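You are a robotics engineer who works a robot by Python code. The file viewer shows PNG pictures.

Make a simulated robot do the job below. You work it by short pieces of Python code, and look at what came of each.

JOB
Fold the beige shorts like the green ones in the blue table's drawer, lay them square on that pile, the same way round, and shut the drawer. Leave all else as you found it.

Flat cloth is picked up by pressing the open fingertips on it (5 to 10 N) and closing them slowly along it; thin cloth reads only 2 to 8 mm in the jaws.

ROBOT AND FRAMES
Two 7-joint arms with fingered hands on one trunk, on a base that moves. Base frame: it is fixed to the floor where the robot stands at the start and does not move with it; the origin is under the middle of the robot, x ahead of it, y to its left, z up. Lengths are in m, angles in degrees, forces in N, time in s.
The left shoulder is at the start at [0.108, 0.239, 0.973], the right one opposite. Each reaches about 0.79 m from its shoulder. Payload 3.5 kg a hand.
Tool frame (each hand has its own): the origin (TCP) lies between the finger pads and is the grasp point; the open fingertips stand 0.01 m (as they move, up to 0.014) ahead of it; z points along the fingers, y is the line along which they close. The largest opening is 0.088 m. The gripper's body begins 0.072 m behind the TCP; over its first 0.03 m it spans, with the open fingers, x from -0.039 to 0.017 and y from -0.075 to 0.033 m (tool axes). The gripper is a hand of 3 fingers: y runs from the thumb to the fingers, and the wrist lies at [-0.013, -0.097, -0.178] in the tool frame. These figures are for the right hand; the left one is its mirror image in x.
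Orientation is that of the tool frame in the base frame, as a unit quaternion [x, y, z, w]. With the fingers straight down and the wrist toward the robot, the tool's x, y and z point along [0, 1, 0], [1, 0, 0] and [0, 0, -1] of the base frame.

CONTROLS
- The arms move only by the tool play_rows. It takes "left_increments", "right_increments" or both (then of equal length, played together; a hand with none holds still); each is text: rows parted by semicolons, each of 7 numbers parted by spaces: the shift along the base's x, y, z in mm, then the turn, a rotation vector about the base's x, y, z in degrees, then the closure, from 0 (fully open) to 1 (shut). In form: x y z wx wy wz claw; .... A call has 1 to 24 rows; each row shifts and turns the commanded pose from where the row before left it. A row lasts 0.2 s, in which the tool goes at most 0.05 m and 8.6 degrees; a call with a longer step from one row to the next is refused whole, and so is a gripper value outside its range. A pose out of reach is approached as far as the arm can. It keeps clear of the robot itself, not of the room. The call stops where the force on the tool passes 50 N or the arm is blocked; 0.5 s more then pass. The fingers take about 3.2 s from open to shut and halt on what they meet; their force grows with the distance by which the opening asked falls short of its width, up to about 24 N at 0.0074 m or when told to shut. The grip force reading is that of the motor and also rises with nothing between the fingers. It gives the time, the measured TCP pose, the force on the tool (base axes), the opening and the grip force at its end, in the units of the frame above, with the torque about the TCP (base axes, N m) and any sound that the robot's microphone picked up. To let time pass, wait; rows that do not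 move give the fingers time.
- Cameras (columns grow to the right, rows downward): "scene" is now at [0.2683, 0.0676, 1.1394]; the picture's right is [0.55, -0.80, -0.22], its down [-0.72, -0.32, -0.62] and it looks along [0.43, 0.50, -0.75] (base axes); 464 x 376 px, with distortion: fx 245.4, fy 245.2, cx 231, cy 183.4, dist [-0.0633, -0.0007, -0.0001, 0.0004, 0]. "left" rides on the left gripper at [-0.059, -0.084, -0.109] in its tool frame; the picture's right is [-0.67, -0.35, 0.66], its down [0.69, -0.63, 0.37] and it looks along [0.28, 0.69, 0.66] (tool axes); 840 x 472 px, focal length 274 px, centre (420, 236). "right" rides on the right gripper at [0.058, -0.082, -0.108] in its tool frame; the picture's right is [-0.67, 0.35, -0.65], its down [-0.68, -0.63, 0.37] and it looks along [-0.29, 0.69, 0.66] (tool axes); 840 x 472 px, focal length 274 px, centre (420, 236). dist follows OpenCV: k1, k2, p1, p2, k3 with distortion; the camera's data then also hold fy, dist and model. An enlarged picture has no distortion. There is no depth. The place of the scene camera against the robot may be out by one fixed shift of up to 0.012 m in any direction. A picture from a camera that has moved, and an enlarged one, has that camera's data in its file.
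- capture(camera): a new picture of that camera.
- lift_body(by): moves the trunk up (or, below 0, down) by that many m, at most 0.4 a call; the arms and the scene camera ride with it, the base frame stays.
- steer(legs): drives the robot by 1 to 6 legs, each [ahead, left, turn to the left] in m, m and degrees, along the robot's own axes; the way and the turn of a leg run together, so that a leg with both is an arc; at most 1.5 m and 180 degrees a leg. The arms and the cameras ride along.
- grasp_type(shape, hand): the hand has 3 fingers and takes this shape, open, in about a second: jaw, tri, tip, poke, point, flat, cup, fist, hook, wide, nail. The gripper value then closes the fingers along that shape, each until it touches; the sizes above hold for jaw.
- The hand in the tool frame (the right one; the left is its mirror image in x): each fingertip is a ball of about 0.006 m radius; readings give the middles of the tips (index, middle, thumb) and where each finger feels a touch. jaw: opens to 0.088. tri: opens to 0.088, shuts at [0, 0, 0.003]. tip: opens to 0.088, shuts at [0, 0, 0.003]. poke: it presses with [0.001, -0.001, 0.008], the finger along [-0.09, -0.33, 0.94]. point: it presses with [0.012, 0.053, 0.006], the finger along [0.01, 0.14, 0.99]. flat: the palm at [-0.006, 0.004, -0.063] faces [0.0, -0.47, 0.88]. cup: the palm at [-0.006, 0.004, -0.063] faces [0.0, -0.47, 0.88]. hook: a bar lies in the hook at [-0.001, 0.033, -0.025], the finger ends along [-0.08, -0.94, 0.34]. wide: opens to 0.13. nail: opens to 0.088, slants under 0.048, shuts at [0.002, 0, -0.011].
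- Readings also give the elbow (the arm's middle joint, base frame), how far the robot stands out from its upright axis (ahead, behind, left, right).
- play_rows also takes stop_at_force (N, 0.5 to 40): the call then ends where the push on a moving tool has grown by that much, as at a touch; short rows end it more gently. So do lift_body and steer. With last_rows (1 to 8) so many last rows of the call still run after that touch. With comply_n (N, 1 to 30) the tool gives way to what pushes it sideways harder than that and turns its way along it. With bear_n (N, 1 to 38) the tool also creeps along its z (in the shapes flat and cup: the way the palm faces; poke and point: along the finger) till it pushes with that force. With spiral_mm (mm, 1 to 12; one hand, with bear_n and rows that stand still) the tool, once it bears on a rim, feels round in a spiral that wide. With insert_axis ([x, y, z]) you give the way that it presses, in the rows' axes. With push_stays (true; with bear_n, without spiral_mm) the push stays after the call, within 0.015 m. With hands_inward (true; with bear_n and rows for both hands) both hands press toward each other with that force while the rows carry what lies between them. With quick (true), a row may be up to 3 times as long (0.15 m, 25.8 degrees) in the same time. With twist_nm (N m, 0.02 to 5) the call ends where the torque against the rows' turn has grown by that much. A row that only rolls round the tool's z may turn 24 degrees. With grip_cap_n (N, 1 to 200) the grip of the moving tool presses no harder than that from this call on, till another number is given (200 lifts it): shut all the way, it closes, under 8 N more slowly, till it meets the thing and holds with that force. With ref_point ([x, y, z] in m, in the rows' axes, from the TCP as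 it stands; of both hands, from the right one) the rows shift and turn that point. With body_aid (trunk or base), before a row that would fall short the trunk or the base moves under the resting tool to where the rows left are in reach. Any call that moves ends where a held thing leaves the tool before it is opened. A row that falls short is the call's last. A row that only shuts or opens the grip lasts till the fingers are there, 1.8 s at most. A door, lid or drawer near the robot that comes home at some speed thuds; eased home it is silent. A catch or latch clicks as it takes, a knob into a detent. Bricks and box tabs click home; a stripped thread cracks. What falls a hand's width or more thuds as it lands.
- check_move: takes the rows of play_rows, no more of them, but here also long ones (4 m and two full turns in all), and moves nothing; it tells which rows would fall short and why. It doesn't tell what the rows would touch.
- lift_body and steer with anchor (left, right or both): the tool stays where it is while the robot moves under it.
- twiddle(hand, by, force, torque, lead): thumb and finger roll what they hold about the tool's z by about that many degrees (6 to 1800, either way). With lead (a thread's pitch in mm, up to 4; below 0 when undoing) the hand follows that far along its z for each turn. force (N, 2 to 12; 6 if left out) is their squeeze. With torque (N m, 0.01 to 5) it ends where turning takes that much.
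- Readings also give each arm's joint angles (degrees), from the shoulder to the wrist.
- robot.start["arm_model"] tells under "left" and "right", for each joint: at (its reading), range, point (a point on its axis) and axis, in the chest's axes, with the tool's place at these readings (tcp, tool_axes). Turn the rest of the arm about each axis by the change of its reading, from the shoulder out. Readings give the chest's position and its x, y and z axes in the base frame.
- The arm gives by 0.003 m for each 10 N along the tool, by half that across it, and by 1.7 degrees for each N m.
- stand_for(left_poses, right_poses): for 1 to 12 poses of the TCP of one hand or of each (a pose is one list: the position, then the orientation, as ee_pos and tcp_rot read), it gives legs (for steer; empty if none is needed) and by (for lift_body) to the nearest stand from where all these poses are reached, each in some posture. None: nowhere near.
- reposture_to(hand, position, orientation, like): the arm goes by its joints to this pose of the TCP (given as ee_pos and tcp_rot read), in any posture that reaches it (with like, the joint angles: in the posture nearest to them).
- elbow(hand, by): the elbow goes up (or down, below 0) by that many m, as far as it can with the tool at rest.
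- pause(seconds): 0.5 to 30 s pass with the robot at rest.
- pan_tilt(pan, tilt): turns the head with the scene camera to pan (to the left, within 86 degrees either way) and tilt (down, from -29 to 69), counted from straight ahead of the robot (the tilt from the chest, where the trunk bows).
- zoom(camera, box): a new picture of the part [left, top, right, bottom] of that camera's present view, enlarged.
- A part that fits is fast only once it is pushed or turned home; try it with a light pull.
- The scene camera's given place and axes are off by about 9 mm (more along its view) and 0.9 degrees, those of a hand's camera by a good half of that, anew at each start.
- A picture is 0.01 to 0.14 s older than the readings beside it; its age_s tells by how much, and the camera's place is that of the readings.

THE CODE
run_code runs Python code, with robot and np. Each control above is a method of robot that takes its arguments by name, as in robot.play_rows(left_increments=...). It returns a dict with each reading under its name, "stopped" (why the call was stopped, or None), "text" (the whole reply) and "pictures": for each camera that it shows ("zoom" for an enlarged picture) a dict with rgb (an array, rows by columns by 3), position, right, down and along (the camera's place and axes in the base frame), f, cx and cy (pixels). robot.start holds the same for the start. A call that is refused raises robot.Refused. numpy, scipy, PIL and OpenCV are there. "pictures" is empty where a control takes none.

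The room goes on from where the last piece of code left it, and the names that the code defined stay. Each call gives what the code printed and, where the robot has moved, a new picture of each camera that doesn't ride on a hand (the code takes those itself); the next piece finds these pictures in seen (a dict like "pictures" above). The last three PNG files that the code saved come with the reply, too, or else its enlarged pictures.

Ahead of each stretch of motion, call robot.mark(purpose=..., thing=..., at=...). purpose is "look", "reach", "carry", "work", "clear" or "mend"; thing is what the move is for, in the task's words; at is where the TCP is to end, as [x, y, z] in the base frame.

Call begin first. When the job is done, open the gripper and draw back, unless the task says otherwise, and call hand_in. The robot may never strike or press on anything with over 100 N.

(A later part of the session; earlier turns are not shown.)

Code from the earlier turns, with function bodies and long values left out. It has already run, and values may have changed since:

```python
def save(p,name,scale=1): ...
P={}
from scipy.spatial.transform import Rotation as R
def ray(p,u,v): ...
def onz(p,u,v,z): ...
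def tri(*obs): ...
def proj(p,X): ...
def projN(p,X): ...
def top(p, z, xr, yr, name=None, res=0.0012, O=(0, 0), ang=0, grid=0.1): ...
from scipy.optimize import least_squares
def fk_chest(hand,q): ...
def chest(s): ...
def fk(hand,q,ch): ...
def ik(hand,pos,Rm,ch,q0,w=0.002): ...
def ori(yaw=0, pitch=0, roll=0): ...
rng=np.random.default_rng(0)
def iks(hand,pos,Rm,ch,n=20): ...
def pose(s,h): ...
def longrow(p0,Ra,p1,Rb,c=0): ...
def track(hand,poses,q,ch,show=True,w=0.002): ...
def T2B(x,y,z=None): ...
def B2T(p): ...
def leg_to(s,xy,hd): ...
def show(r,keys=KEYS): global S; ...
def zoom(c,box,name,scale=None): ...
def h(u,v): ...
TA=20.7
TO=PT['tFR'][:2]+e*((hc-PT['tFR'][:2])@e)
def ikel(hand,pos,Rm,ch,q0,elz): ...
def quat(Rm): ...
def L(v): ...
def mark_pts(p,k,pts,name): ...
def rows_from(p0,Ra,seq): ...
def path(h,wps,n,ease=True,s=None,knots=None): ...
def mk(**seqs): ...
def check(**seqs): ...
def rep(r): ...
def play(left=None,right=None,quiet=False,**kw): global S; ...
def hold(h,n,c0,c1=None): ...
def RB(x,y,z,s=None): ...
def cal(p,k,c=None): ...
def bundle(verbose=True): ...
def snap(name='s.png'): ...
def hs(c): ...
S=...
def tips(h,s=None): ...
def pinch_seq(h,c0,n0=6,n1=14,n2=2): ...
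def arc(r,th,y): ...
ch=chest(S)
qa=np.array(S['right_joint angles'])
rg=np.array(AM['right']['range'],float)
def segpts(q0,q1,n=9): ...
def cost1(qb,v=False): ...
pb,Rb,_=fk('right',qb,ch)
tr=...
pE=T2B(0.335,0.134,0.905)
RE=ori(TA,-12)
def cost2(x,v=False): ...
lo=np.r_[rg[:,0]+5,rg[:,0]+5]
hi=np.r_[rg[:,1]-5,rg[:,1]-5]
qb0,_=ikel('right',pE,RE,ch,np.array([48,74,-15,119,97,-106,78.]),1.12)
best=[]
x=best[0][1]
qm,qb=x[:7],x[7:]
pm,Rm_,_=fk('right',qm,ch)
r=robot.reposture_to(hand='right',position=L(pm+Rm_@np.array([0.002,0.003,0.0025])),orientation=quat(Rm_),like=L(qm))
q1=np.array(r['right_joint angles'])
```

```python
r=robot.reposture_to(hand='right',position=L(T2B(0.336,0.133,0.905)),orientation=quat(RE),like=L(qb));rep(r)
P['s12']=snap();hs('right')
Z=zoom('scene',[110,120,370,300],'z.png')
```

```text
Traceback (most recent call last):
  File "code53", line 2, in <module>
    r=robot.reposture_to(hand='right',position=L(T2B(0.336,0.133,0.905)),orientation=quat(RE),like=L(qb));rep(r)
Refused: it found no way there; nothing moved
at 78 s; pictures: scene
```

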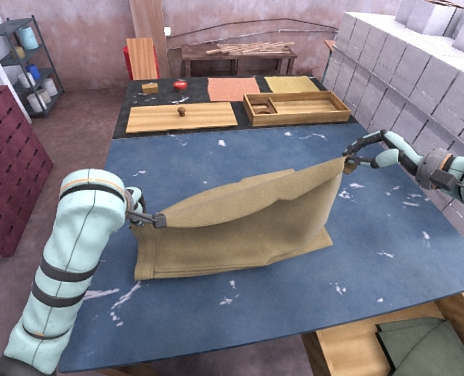

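```python
q1=np.array(S['right_joint angles'])
jl=[fk('right',q1+(qb-q1)*t,ch) for t in (0.25,0.5,0.75,1.0)]
wps=[(p+np.array([0.002,0.002,-0.002]),Rm,1) for p,Rm,_ in jl]
for ptR in [-22,-16,-10]:
    sr=path('right',wps+[(T2B(0.388,0.133,0.797),ori(TA,ptR),1)],22)
    sl=path('left',[(T2B(0.24,0.548,0.852),ori(TA,-10),1),(T2B(0.252,0.549,0.822),ori(TA,-22),1),(T2B(0.259,0.549,0.797),ori(TA,-30),1)],22,knots=[0.55,0.8,1])
    t=check(left=sl,right=sr)
    if t.startswith('every'): break
print([round(float(np.linalg.norm(a[0]-b[0])),3) for a,b in zip(sl,sr)])
```

```text
every row is in reach
left fingertips at the last pose, as now bent (base frame): [[0.528, 1.082, 0.791], [0.521, 1.095, 0.792], [0.517, 1.082, 0.799]]
right fingertips at the last pose, as now bent (base frame): [[0.792, 0.748, 0.791], [0.795, 0.733, 0.794], [0.786, 0.741, 0.797]]
[0.431, 0.43, 0.429, 0.428, 0.427, 0.426, 0.425, 0.424, 0.424, 0.424, 0.424, 0.425, 0.426, 0.427, 0.429, 0.43, 0.431, 0.431, 0.432, 0.433, 0.434, 0.436]
at 78 s; pictures: scene
```

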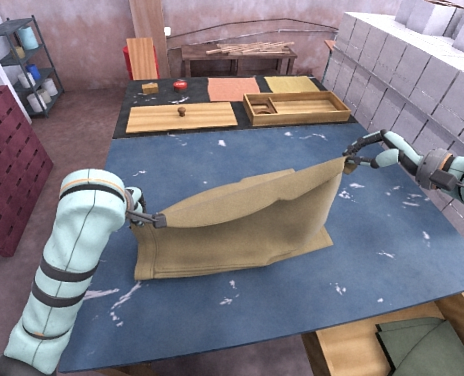

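```python
r=play(left=sl[:14],right=sr[:14])
Z=zoom('scene',[110,120,370,300],'z.png');hs('right')
```

```text
stopped : None
t : 81.5
left_force : [2.8, -0.2, -0.5]
left_gripper_width : 0.003
left_grasp_force : 23.8
left_joint angles : [46.6, 12.9, -16.5, 100.8, 70.5, -142.1, 87.7]
right_force : [1.3, 0.4, -0.9]
right_gripper_width : 0.0016
right_grasp_force : 23.6
right_joint angles : [80.3, 70.5, -69.5, 84.3, 102.1, -70.7, 53.6]
left joints allow a turn about the tool's z of : [140.0, -40.0]
right joints allow a turn about the tool's z of : [110.0, -80.0]
left T [0.2457 0.5495 0.8392] elbow [-0.0006  0.7049  0.885 ]
right T [0.3328 0.1352 0.9052] elbow [ 0.0111 -0.0168  1.127 ]
robot [-0.2812  0.4437] 20.4 trunk [-0.193, 0.262]
at 82 s; pictures: scene, z.png, r.png
```

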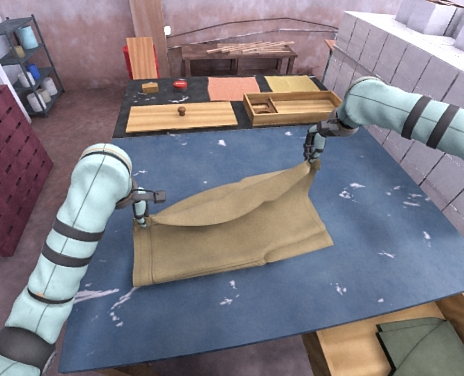

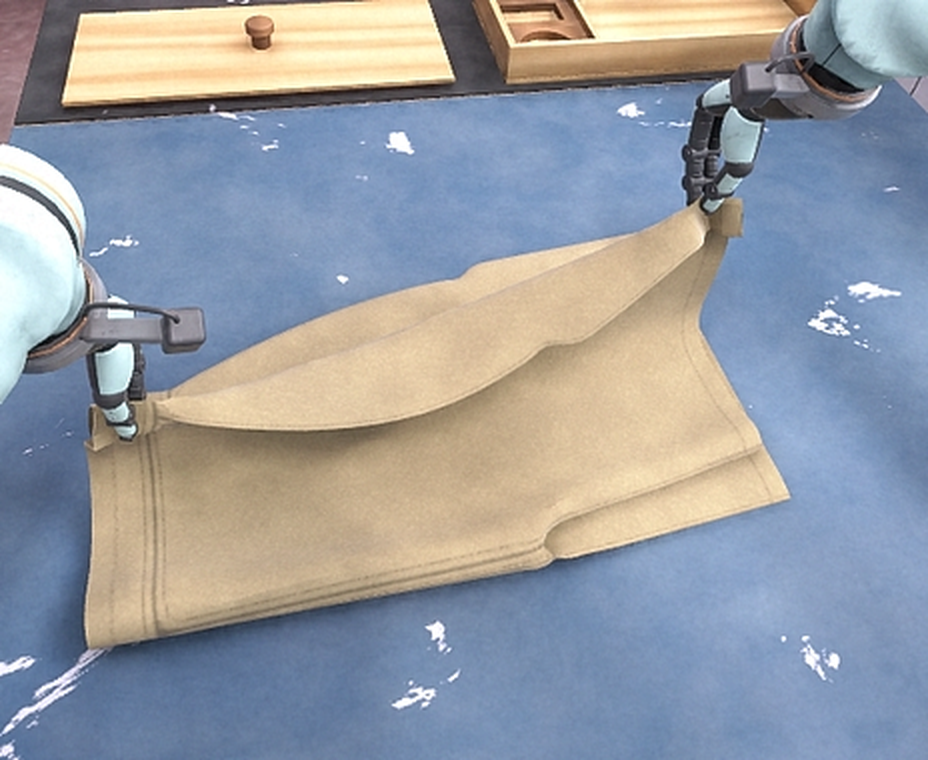

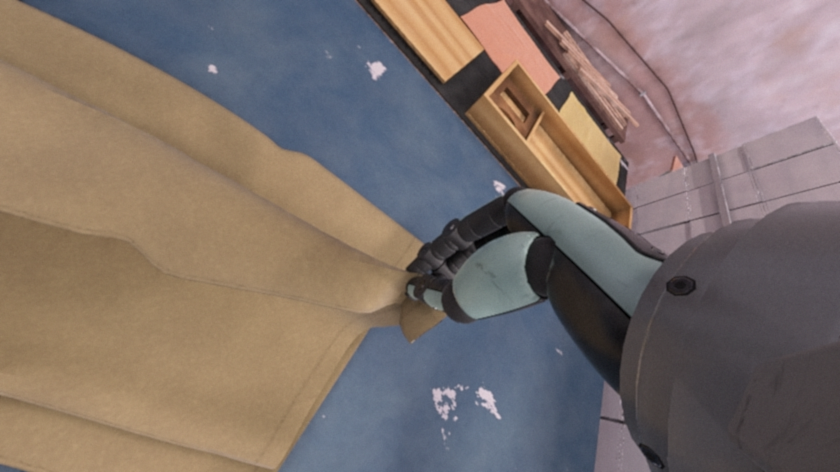

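```python
r=play(left=sl[14:],right=sr[14:])
Z=zoom('scene',[110,120,370,300],'z.png');hs('right');hs('left')
```

```text
stopped : None
t : 85.0
left_force : [2.9, -0.8, -0.8]
left_gripper_width : 0.003
left_grasp_force : 24.1
left_joint angles : [53.0, 13.9, -18.7, 80.9, 76.9, -137.9, 84.5]
right_force : [2.2, 1.1, 1.2]
right_gripper_width : 0.0016
right_grasp_force : 24.5
right_joint angles : [79.7, 43.2, -71.2, 40.1, 104.4, -74.5, 34.8]
left joints allow a turn about the tool's z of : [90.0, -80.0]
right joints allow a turn about the tool's z of : [40.0, -20.0]
left T [0.2586 0.5484 0.7969] elbow [0.0255 0.7004 0.91  ]
right T [0.387  0.1325 0.7965] elbow [0.0801 0.0896 1.062 ]
robot [-0.2812  0.4437] 20.4 trunk [-0.193, 0.262]
at 85 s; pictures: scene, z.png, r.png, l.png
```

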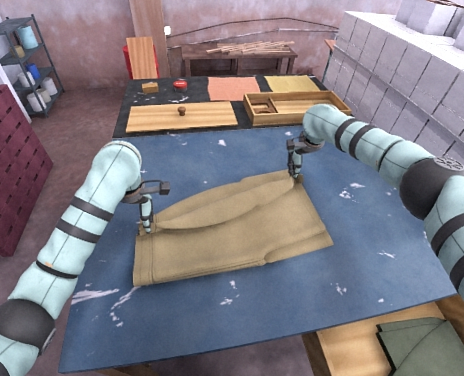

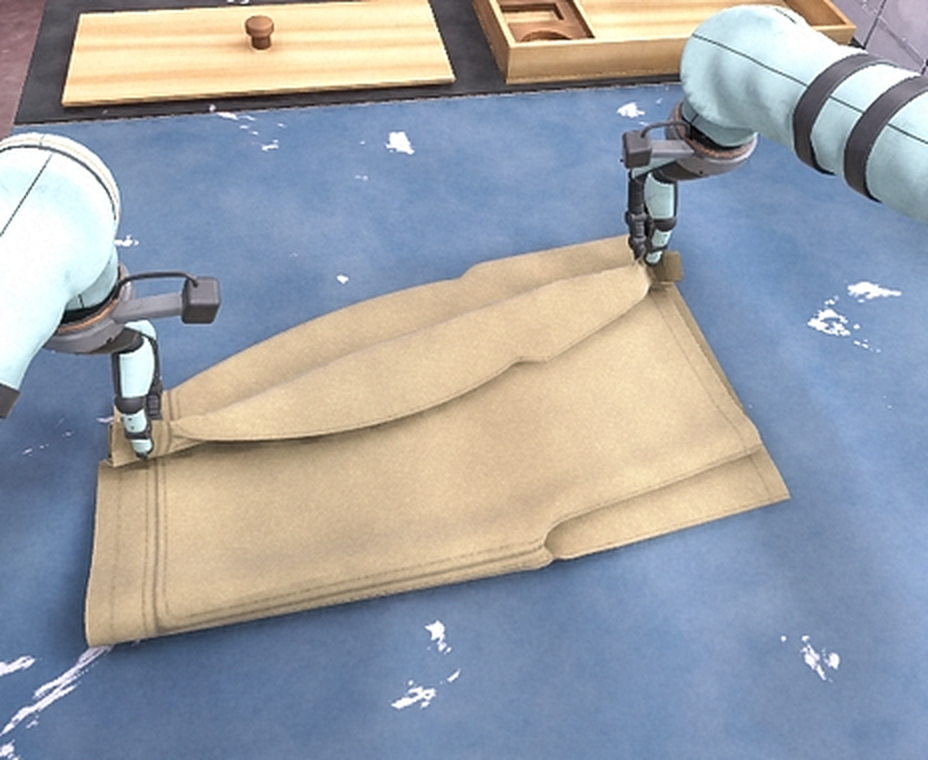

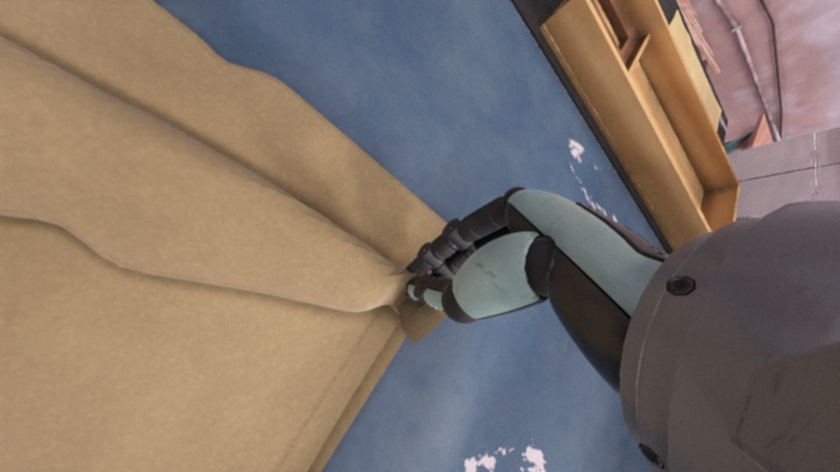

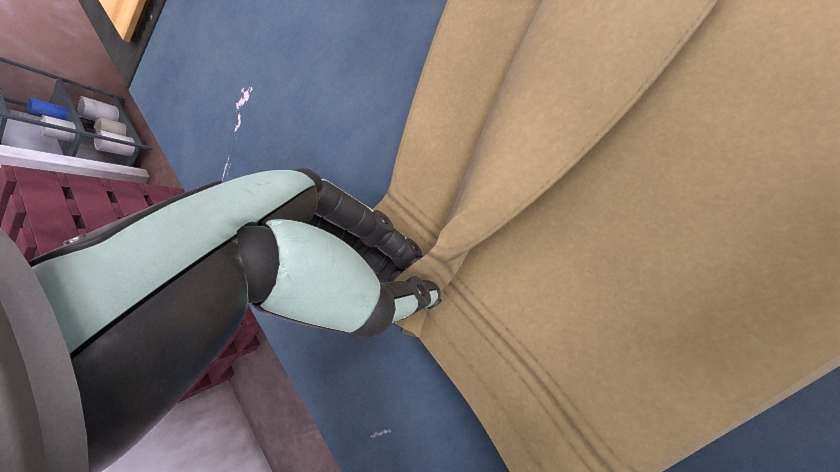

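```python
robot.mark(purpose="clear",thing="beige shorts",at=L(T2B(0.387,0.133,0.797)))
r=play(left=hold('left',10,1,0.4)+hold('left',2,0.4),right=hold('right',10,1,0.4)+hold('right',2,0.4))
print(tips('left'));print(tips('right'))
Z=zoom('scene',[110,120,370,300],'z.png');hs('right');hs('left')
```

```text
stopped : None
t : 89.4
left_force : [2.6, -0.5, -1.0]
left_mean force : [2.62, -0.52, -0.84]
left_gripper_width : 0.0513
left_grasp_force : 0.1
left_joint angles : [53.0, 13.9, -18.7, 80.9, 77.0, -138.0, 84.6]
right_force : [2.3, 0.7, 0.7]
right_mean force : [2.25, 0.72, 0.73]
right_gripper_width : 0.0513
right_grasp_force : 0.1
right_joint angles : [79.7, 43.2, -71.2, 40.1, 104.4, -74.5, 34.8]
left joints allow a turn about the tool's z of : [90.0, -80.0]
right joints allow a turn about the tool's z of : [40.0, -20.0]
left T [0.2587 0.5485 0.7969] elbow [0.0255 0.7004 0.91  ]
right T [0.3869 0.1326 0.7963] elbow [0.0801 0.0896 1.062 ]
robot [-0.2812  0.4437] 20.4 trunk [-0.193, 0.262]
[[0.2852 0.5439 0.7786]
 [0.2847 0.5579 0.7782]
 [0.2282 0.5474 0.8106]]
[[0.4151 0.1371 0.7802]
 [0.4149 0.1225 0.7811]
 [0.3556 0.133  0.8071]]
at 89 s; pictures: scene, z.png, r.png, l.png
```

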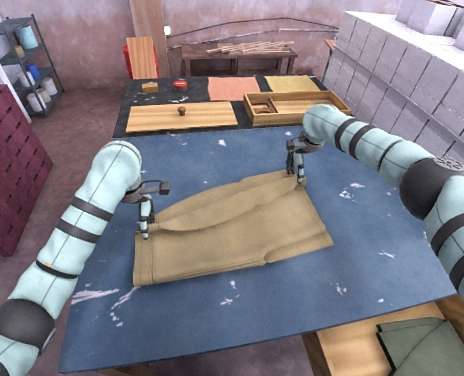

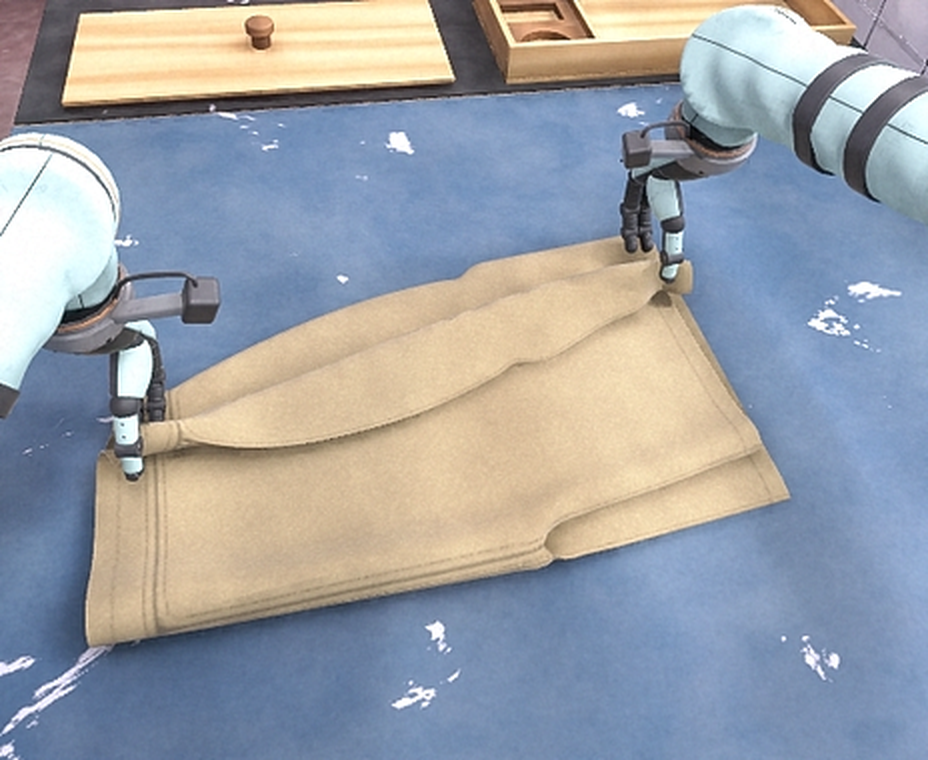

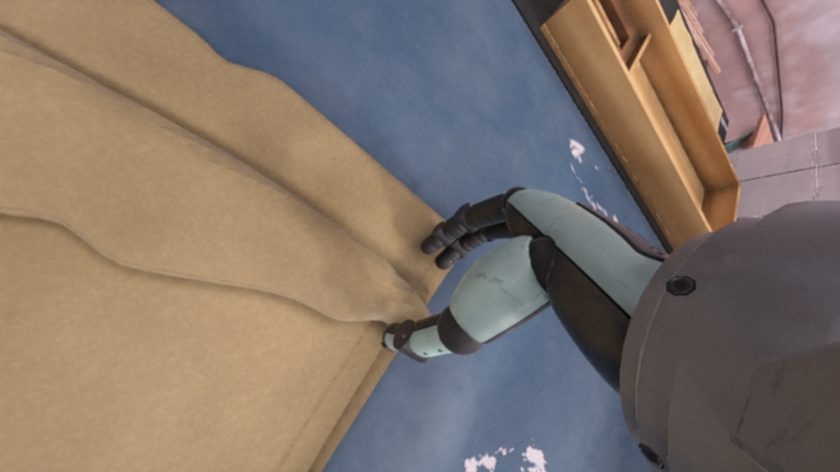

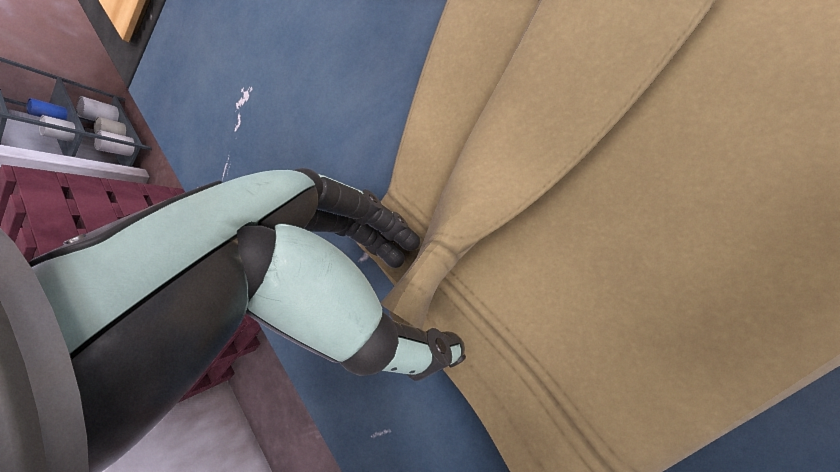

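```python
Zs=Z;Zs['H']=S['robot x, y, heading'][2]
a=top(cal(Zs,'s'),0.772,(0.05,0.5),(0.03,0.65),'t1.png',res=0.0007,O=TO,ang=TA,grid=0.05)
pr=robot.capture(camera='right')['pictures']['right'];pl=robot.capture(camera='left')['pictures']['left']
a=top(cal(pr,'r'),0.772,(0.05,0.5),(0.03,0.65),'t2.png',res=0.0007,O=TO,ang=TA,grid=0.05)
a=top(cal(pl,'l'),0.772,(0.05,0.5),(0.03,0.65),'t3.png',res=0.0007,O=TO,ang=TA,grid=0.05)
print(B2T(cal(pr,'r')['position']),B2T(cal(pl,'l')['position']),B2T(cal(Zs,'s')['position']))
for n,a,b in [('flap notch',(516,362),(58,224)),('flap notch2',(548,360),(112,262)),('lower notch',(466,276),(230,62))]:
    X,e=tri((cal(Zs,'s'),*a),(cal(pr,'r'),*b));print(n,B2T(X),e)
```

```text
[0.3439 0.1983 0.9386] [0.2379 0.492  0.9262] [-0.0897  0.4274  1.2976]
flap notch [0.3082 0.2686 0.7706] [0.00036809358767838155, 0.00036809358767839624]
flap notch2 [0.3069 0.2442 0.7714] [0.0018978960011859722, 0.0018978960011860465]
lower notch [0.4118 0.2891 0.7677] [0.0020653867745805167, 0.002065386774580679]
at 89 s; pictures: t1.png, t2.png, t3.png
```

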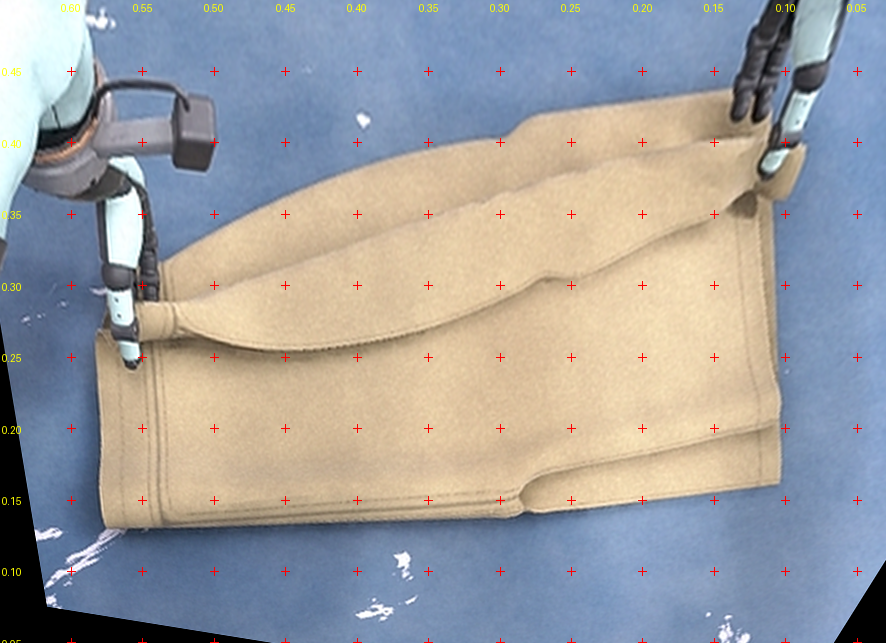

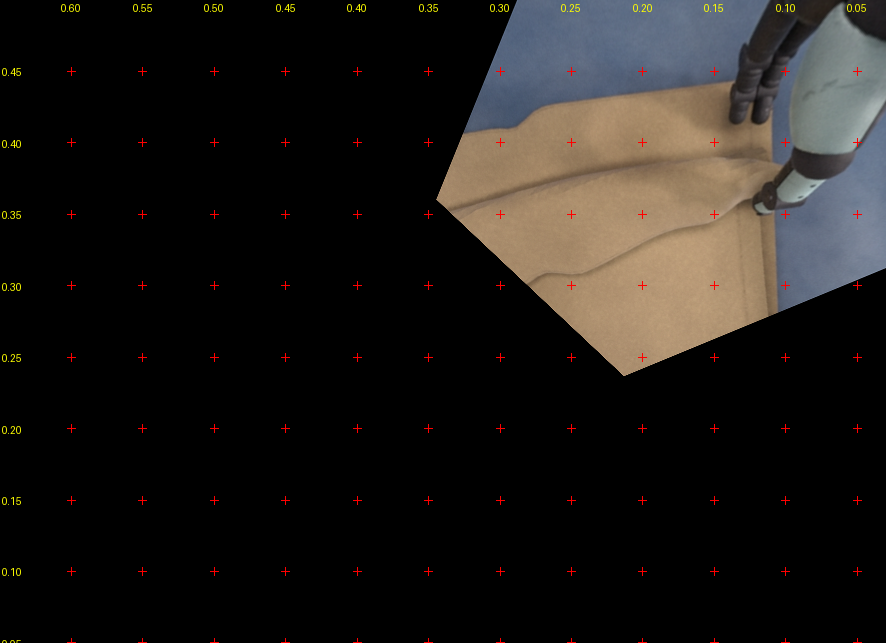

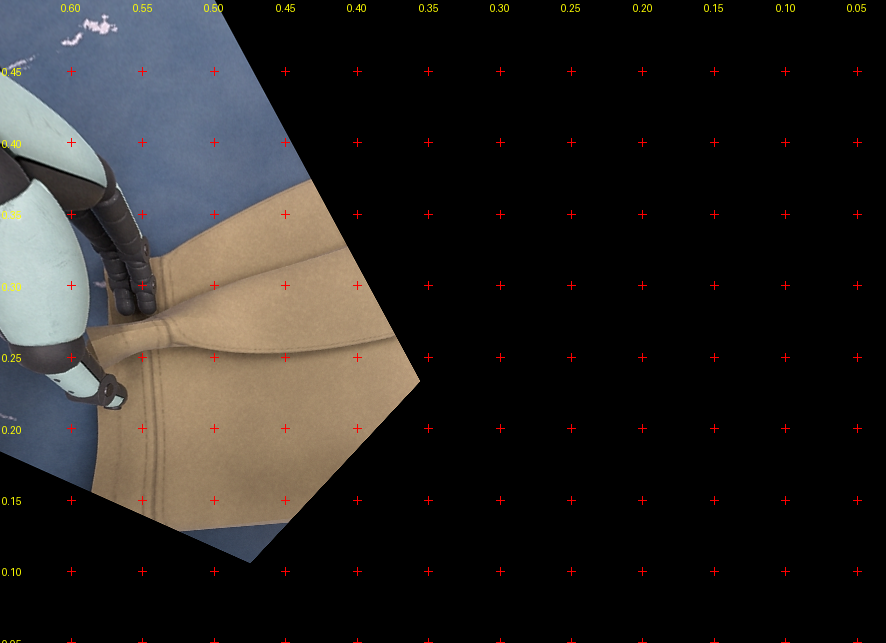

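```python
TH={'left':np.array([0.0001,-0.0497,0.0006]),'right':np.array([-0.0006,-0.0508,0.0009])}
def thumb_at(h,x,y,z,Rm): return T2B(x,y,z)-Rm@TH[h]
R35=ori(TA,35)
robot.mark(purpose="mend",thing="curled side edge of the beige shorts",at=L(thumb_at('right',0.44,0.215,0.774,R35)))
sl=path('left',[(T2B(0.255,0.548,0.825),ori(TA,-22),0.35),(thumb_at('left',0.225,0.47,0.80,ori(TA,22)),ori(TA,22),0.05),(thumb_at('left',0.232,0.44,0.7725,R35),R35,0)],16)
sr=path('right',[(T2B(0.378,0.134,0.825),ori(TA,-14),0.35),(thumb_at('right',0.295,0.195,0.80,ori(TA,24)),ori(TA,24),0.05),(thumb_at('right',0.298,0.215,0.7725,R35),R35,0)],16)
t=check(left=sl,right=sr)
t2=check(left=sl+[(thumb_at('left',0.39,0.44,0.7725,R35),R35,0)],right=sr+[(thumb_at('right',0.44,0.215,0.7725,R35),R35,0)])
if t.startswith('every'):
    r=play(left=sl,right=sr);print(tips('left'));print(tips('right'))
    Z=zoom('scene',[110,120,370,300],'z.png');Zr=zoom('right',[200,150,560,430],'zr.png');Zl=zoom('left',[300,200,660,472],'zl.png')
```

```text
every row is in reach
left fingertips at the last pose, as now bent (base frame): [[0.6, 0.993, 0.818], [0.595, 1.006, 0.818], [0.548, 0.979, 0.78]]
right fingertips at the last pose, as now bent (base frame): [[0.739, 0.817, 0.818], [0.744, 0.802, 0.818], [0.69, 0.793, 0.782]]
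every row is in reach
left fingertips at the last pose, as now bent (base frame): [[0.748, 1.049, 0.818], [0.743, 1.062, 0.818], [0.696, 1.035, 0.78]]
right fingertips at the last pose, as now bent (base frame): [[0.872, 0.867, 0.818], [0.876, 0.853, 0.818], [0.823, 0.843, 0.782]]
stopped : None
t : 93.8
left_force : [-0.7, -1.7, 0.2]
left_gripper_width : 0.0872
left_grasp_force : 0.1
left_joint angles : [43.2, 17.2, -56.0, 99.2, -5.2, -88.9, 100.0]
right_force : [0.8, 0.0, 0.6]
right_gripper_width : 0.0879
right_grasp_force : 0.1
right_joint angles : [48.7, 56.0, -61.5, 101.6, -0.5, -61.3, 111.0]
left joints allow a turn about the tool's z of : [180.0, -50.0]
right joints allow a turn about the tool's z of : [130.0, -310.0]
left T [0.2723 0.4396 0.8014] elbow [-0.0235  0.7178  0.868 ]
right T [0.3398 0.2152 0.8021] elbow [-0.0239 -0.0047  0.979 ]
robot [-0.2813  0.4438] 20.4 trunk [-0.193, 0.262]
[[0.3141 0.434  0.8272]
 [0.3151 0.4496 0.8261]
 [0.2317 0.4394 0.7717]]
[[0.3799 0.2202 0.8288]
 [0.3829 0.2063 0.8272]
 [0.2992 0.2145 0.7727]]
at 94 s; pictures: scene, z.png, zr.png, zl.png
```

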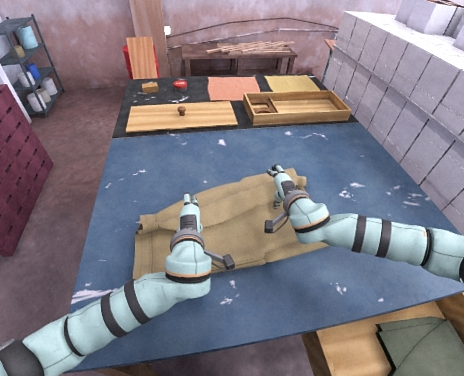

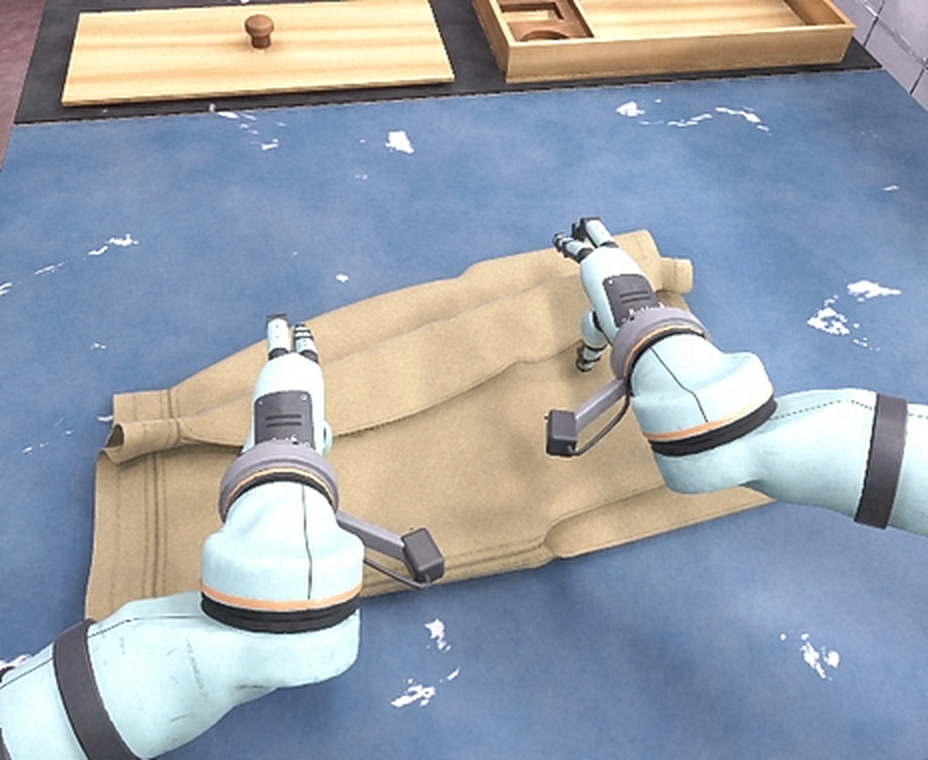

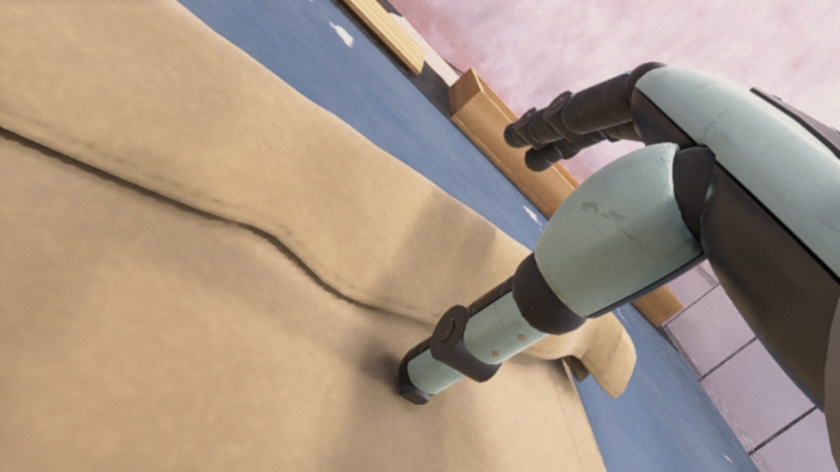

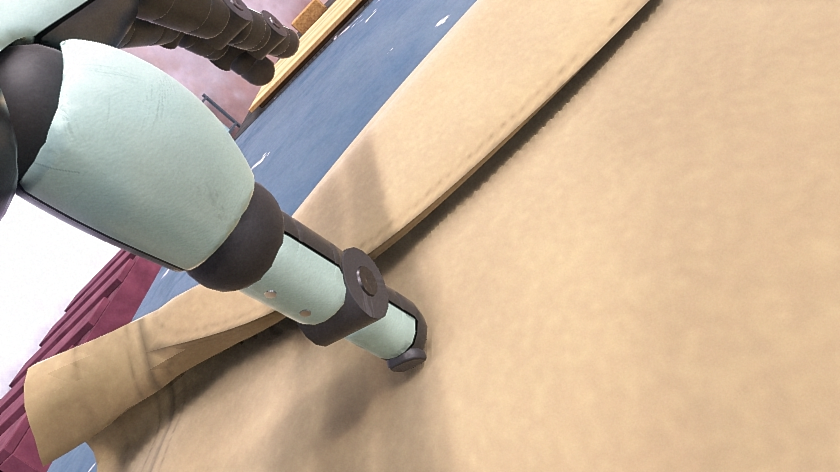

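```python
sl=path('left',[(thumb_at('left',0.315,0.44,0.7722,R35),R35,0)],10)
sr=path('right',[(thumb_at('right',0.378,0.215,0.7722,R35),R35,0)],10)
r=play(left=sl,right=sr);print(tips('left'));print(tips('right'))
Z=zoom('scene',[110,120,370,300],'z.png');Zr=zoom('right',[100,50,660,450],'zr.png');Zl=zoom('left',[200,72,760,472],'zl.png')
```

```text
stopped : None
t : 96.3
left_force : [-2.1, -2.7, -0.1]
left_gripper_width : 0.0865
left_grasp_force : 0.1
left_joint angles : [53.6, 15.7, -54.5, 80.9, -4.1, -76.2, 100.0]
right_force : [1.9, 0.4, -1.4]
right_gripper_width : 0.0879
right_grasp_force : 0.0
right_joint angles : [58.6, 48.6, -64.8, 81.0, -0.8, -48.6, 107.9]
left joints allow a turn about the tool's z of : [180.0, -60.0]
right joints allow a turn about the tool's z of : [120.0, -140.0]
left T [0.3554 0.4396 0.8016] elbow [0.02   0.6971 0.904 ]
right T [0.4193 0.2156 0.8027] elbow [0.0201 0.0354 0.988 ]
robot [-0.2812  0.4437] 20.4 trunk [-0.193, 0.262]
[[0.3972 0.4344 0.8276]
 [0.3981 0.45   0.8264]
 [0.315  0.4391 0.7718]]
[[0.4594 0.2207 0.8294]
 [0.4623 0.2068 0.8278]
 [0.3787 0.215  0.7733]]
at 97 s; pictures: scene, z.png, zr.png, zl.png
```

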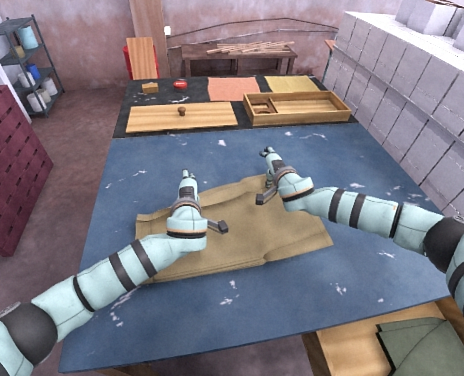

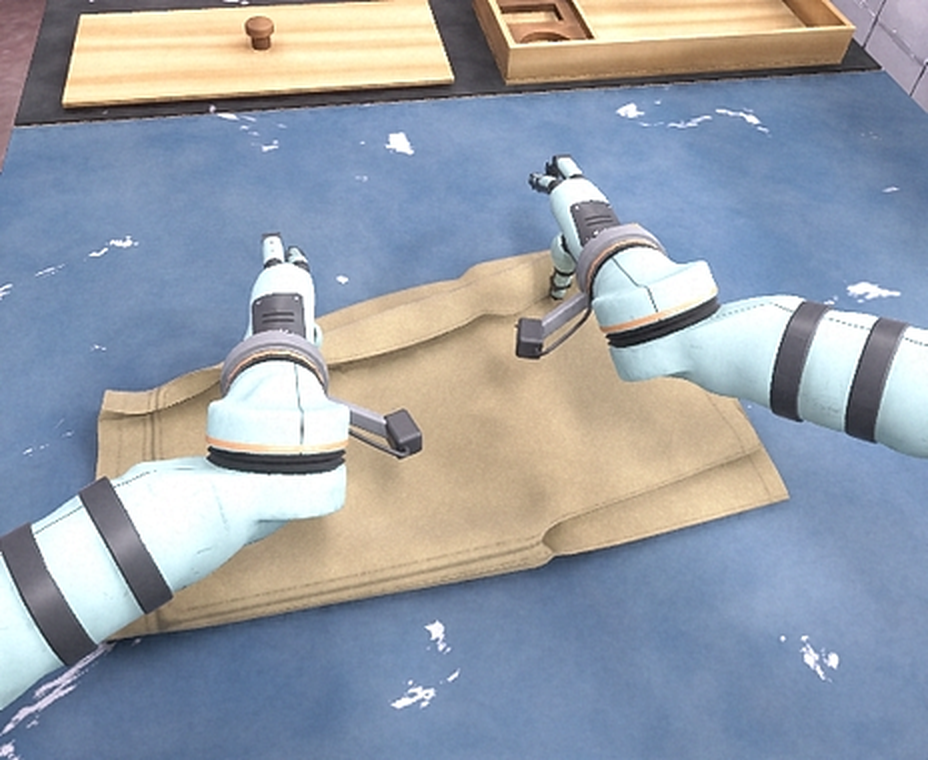

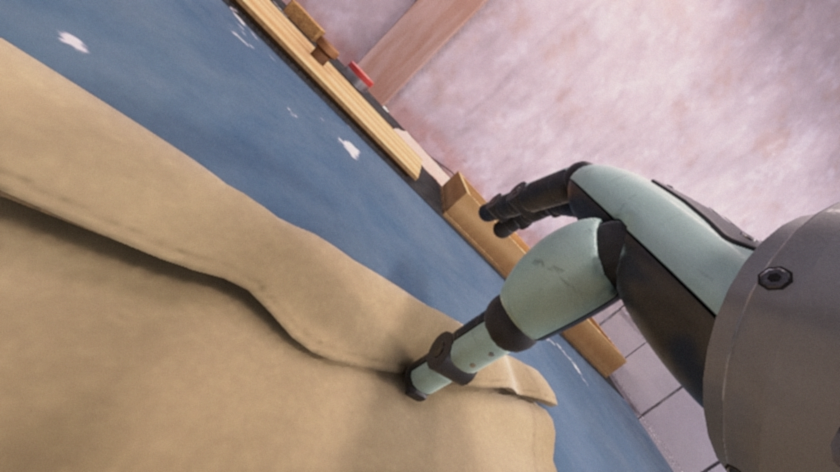

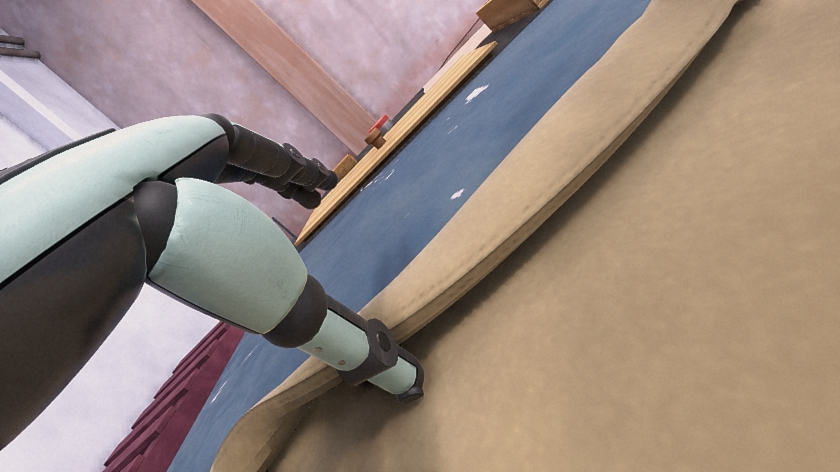

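```python
sl=path('left',[(thumb_at('left',0.385,0.44,0.7722,R35),R35,0)],10)
sr=path('right',[(thumb_at('right',0.446,0.215,0.7722,R35),R35,0)],10)
t=check(left=sl,right=sr)
r=play(left=sl,right=sr);print(tips('left'));print(tips('right'))
Z=zoom('scene',[110,120,370,300],'z.png');hs('right');hs('left')
```

```text
every row is in reach
left fingertips at the last pose, as now bent (base frame): [[0.756, 1.052, 0.827], [0.751, 1.067, 0.827], [0.678, 1.028, 0.772]]
right fingertips at the last pose, as now bent (base frame): [[0.888, 0.873, 0.828], [0.895, 0.861, 0.827], [0.814, 0.84, 0.772]]
stopped : None
t : 99.4
left_force : [-0.8, -2.3, -2.5]
left_gripper_width : 0.0828
left_grasp_force : 0.1
left_joint angles : [63.7, 12.3, -55.7, 59.8, -5.6, -61.9, 101.0]
right_force : [1.1, -1.3, -0.2]
right_gripper_width : 0.0879
right_grasp_force : 0.0
right_joint angles : [66.2, 38.6, -66.0, 56.6, -4.1, -33.7, 104.1]
left joints allow a turn about the tool's z of : [110.0, -50.0]
right joints allow a turn about the tool's z of : [70.0, -60.0]
left T [0.4255 0.4402 0.8008] elbow [0.0516 0.6649 0.941 ]
right T [0.487  0.216  0.8016] elbow [0.0562 0.0912 0.992 ]
robot [-0.2812  0.4437] 20.4 trunk [-0.193, 0.262]
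[[0.4671 0.435  0.8271]
 [0.4681 0.4506 0.8259]
 [0.3853 0.4395 0.7707]]
[[0.5271 0.2211 0.8283]
 [0.5301 0.2072 0.8267]
 [0.4459 0.2158 0.7718]]
at 99 s; pictures: scene, z.png, r.png, l.png
```

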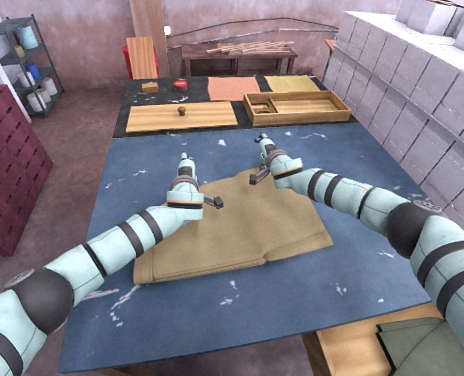

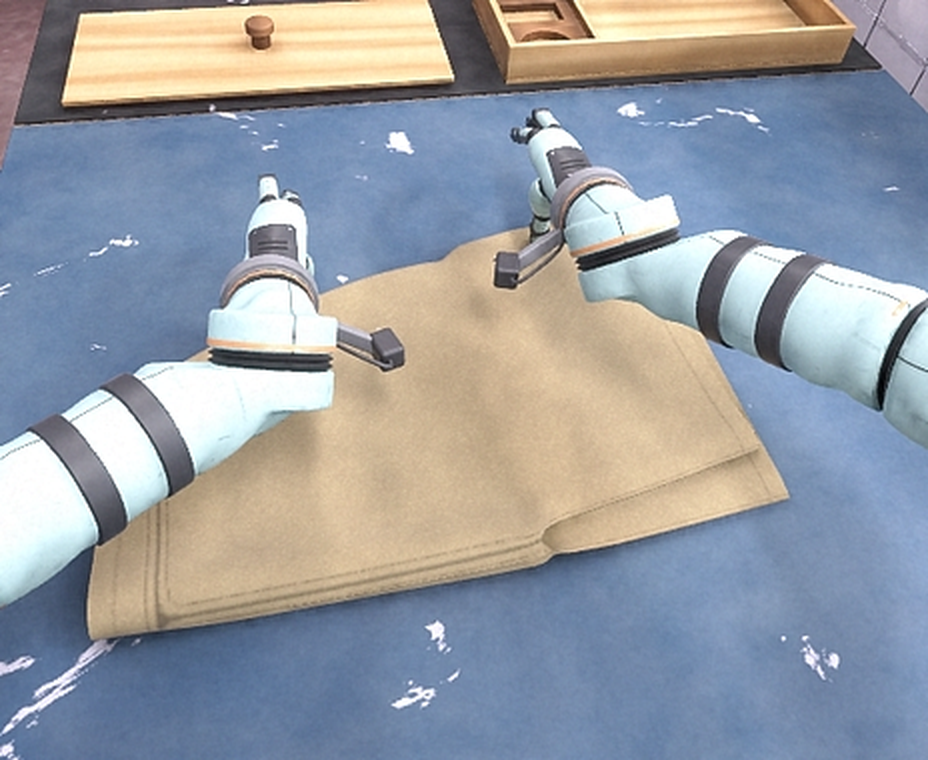

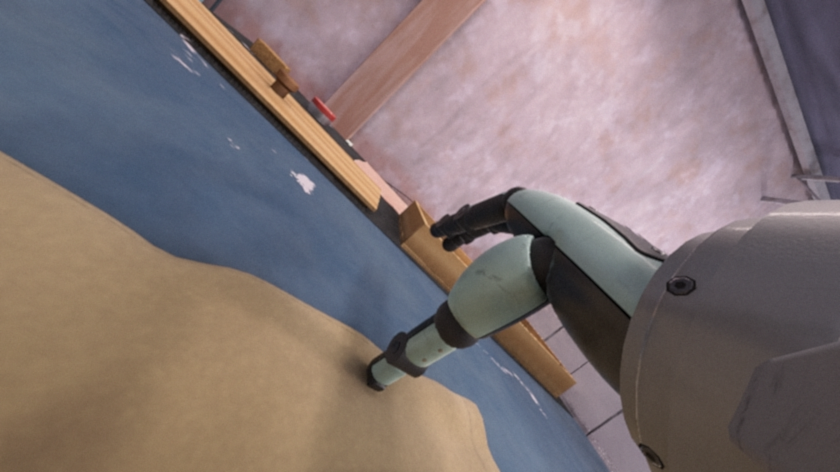

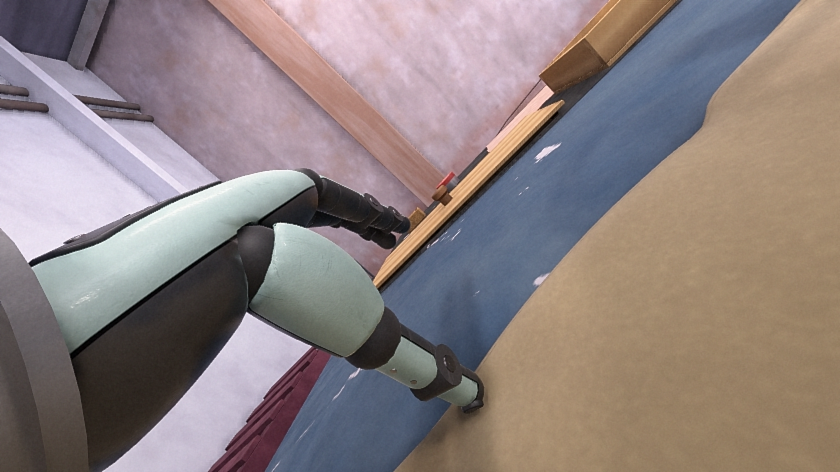

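```python
Z['H']=S['robot x, y, heading'][2]
a=top(cal(Z,'s'),0.766,(0.05,0.55),(0.03,0.65),'t1.png',res=0.0007,O=TO,ang=TA,grid=0.05)
robot.mark(purpose="clear",thing="beige shorts",at=L(T2B(0.25,0.17,0.81)))
sl=path('left',[(T2B(0.42,0.443,0.825),R35,0.05),(T2B(0.20,0.47,0.815),ori(TA,12),0.6)],12)
sr=path('right',[(T2B(0.48,0.213,0.825),R35,0.05),(T2B(0.26,0.17,0.815),ori(TA,12),0.6)],12)
t=check(left=sl,right=sr)
if t.startswith('every'):
    r=play(left=sl,right=sr)
    Z=zoom('scene',[110,120,370,300],'z.png')
    a=top(cal(Z,'s'),0.766,(0.05,0.55),(0.03,0.65),'t2.png',res=0.0007,O=TO,ang=TA,grid=0.05)
```

```text
every row is in reach
left fingertips at the last pose, as now bent (base frame): [[0.541, 1.003, 0.823], [0.536, 1.017, 0.822], [0.448, 0.973, 0.804]]
right fingertips at the last pose, as now bent (base frame): [[0.699, 0.752, 0.824], [0.705, 0.74, 0.822], [0.609, 0.713, 0.803]]
stopped : None
t : 102.4
left_force : [-0.4, -0.5, -1.0]
left_gripper_width : 0.0492
left_grasp_force : 0.0
left_joint angles : [37.7, 16.1, -44.6, 116.5, 28.1, -115.7, 93.2]
right_force : [1.1, 1.7, -1.3]
right_gripper_width : 0.0336
right_grasp_force : 0.1
right_joint angles : [61.7, 76.1, -74.2, 117.7, 35.6, -61.3, 103.7]
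left joints allow a turn about the tool's z of : [320.0, -40.0]
right joints allow a turn about the tool's z of : [60.0, -40.0]
left T [0.2001 0.4702 0.8157] elbow [-0.0455  0.7219  0.853 ]
right T [0.2593 0.1699 0.8149] elbow [-0.0388 -0.0525  1.082 ]
robot [-0.2812  0.4437] 20.4 trunk [-0.193, 0.262]
at 102 s; pictures: scene, t1.png, z.png, t2.png
```

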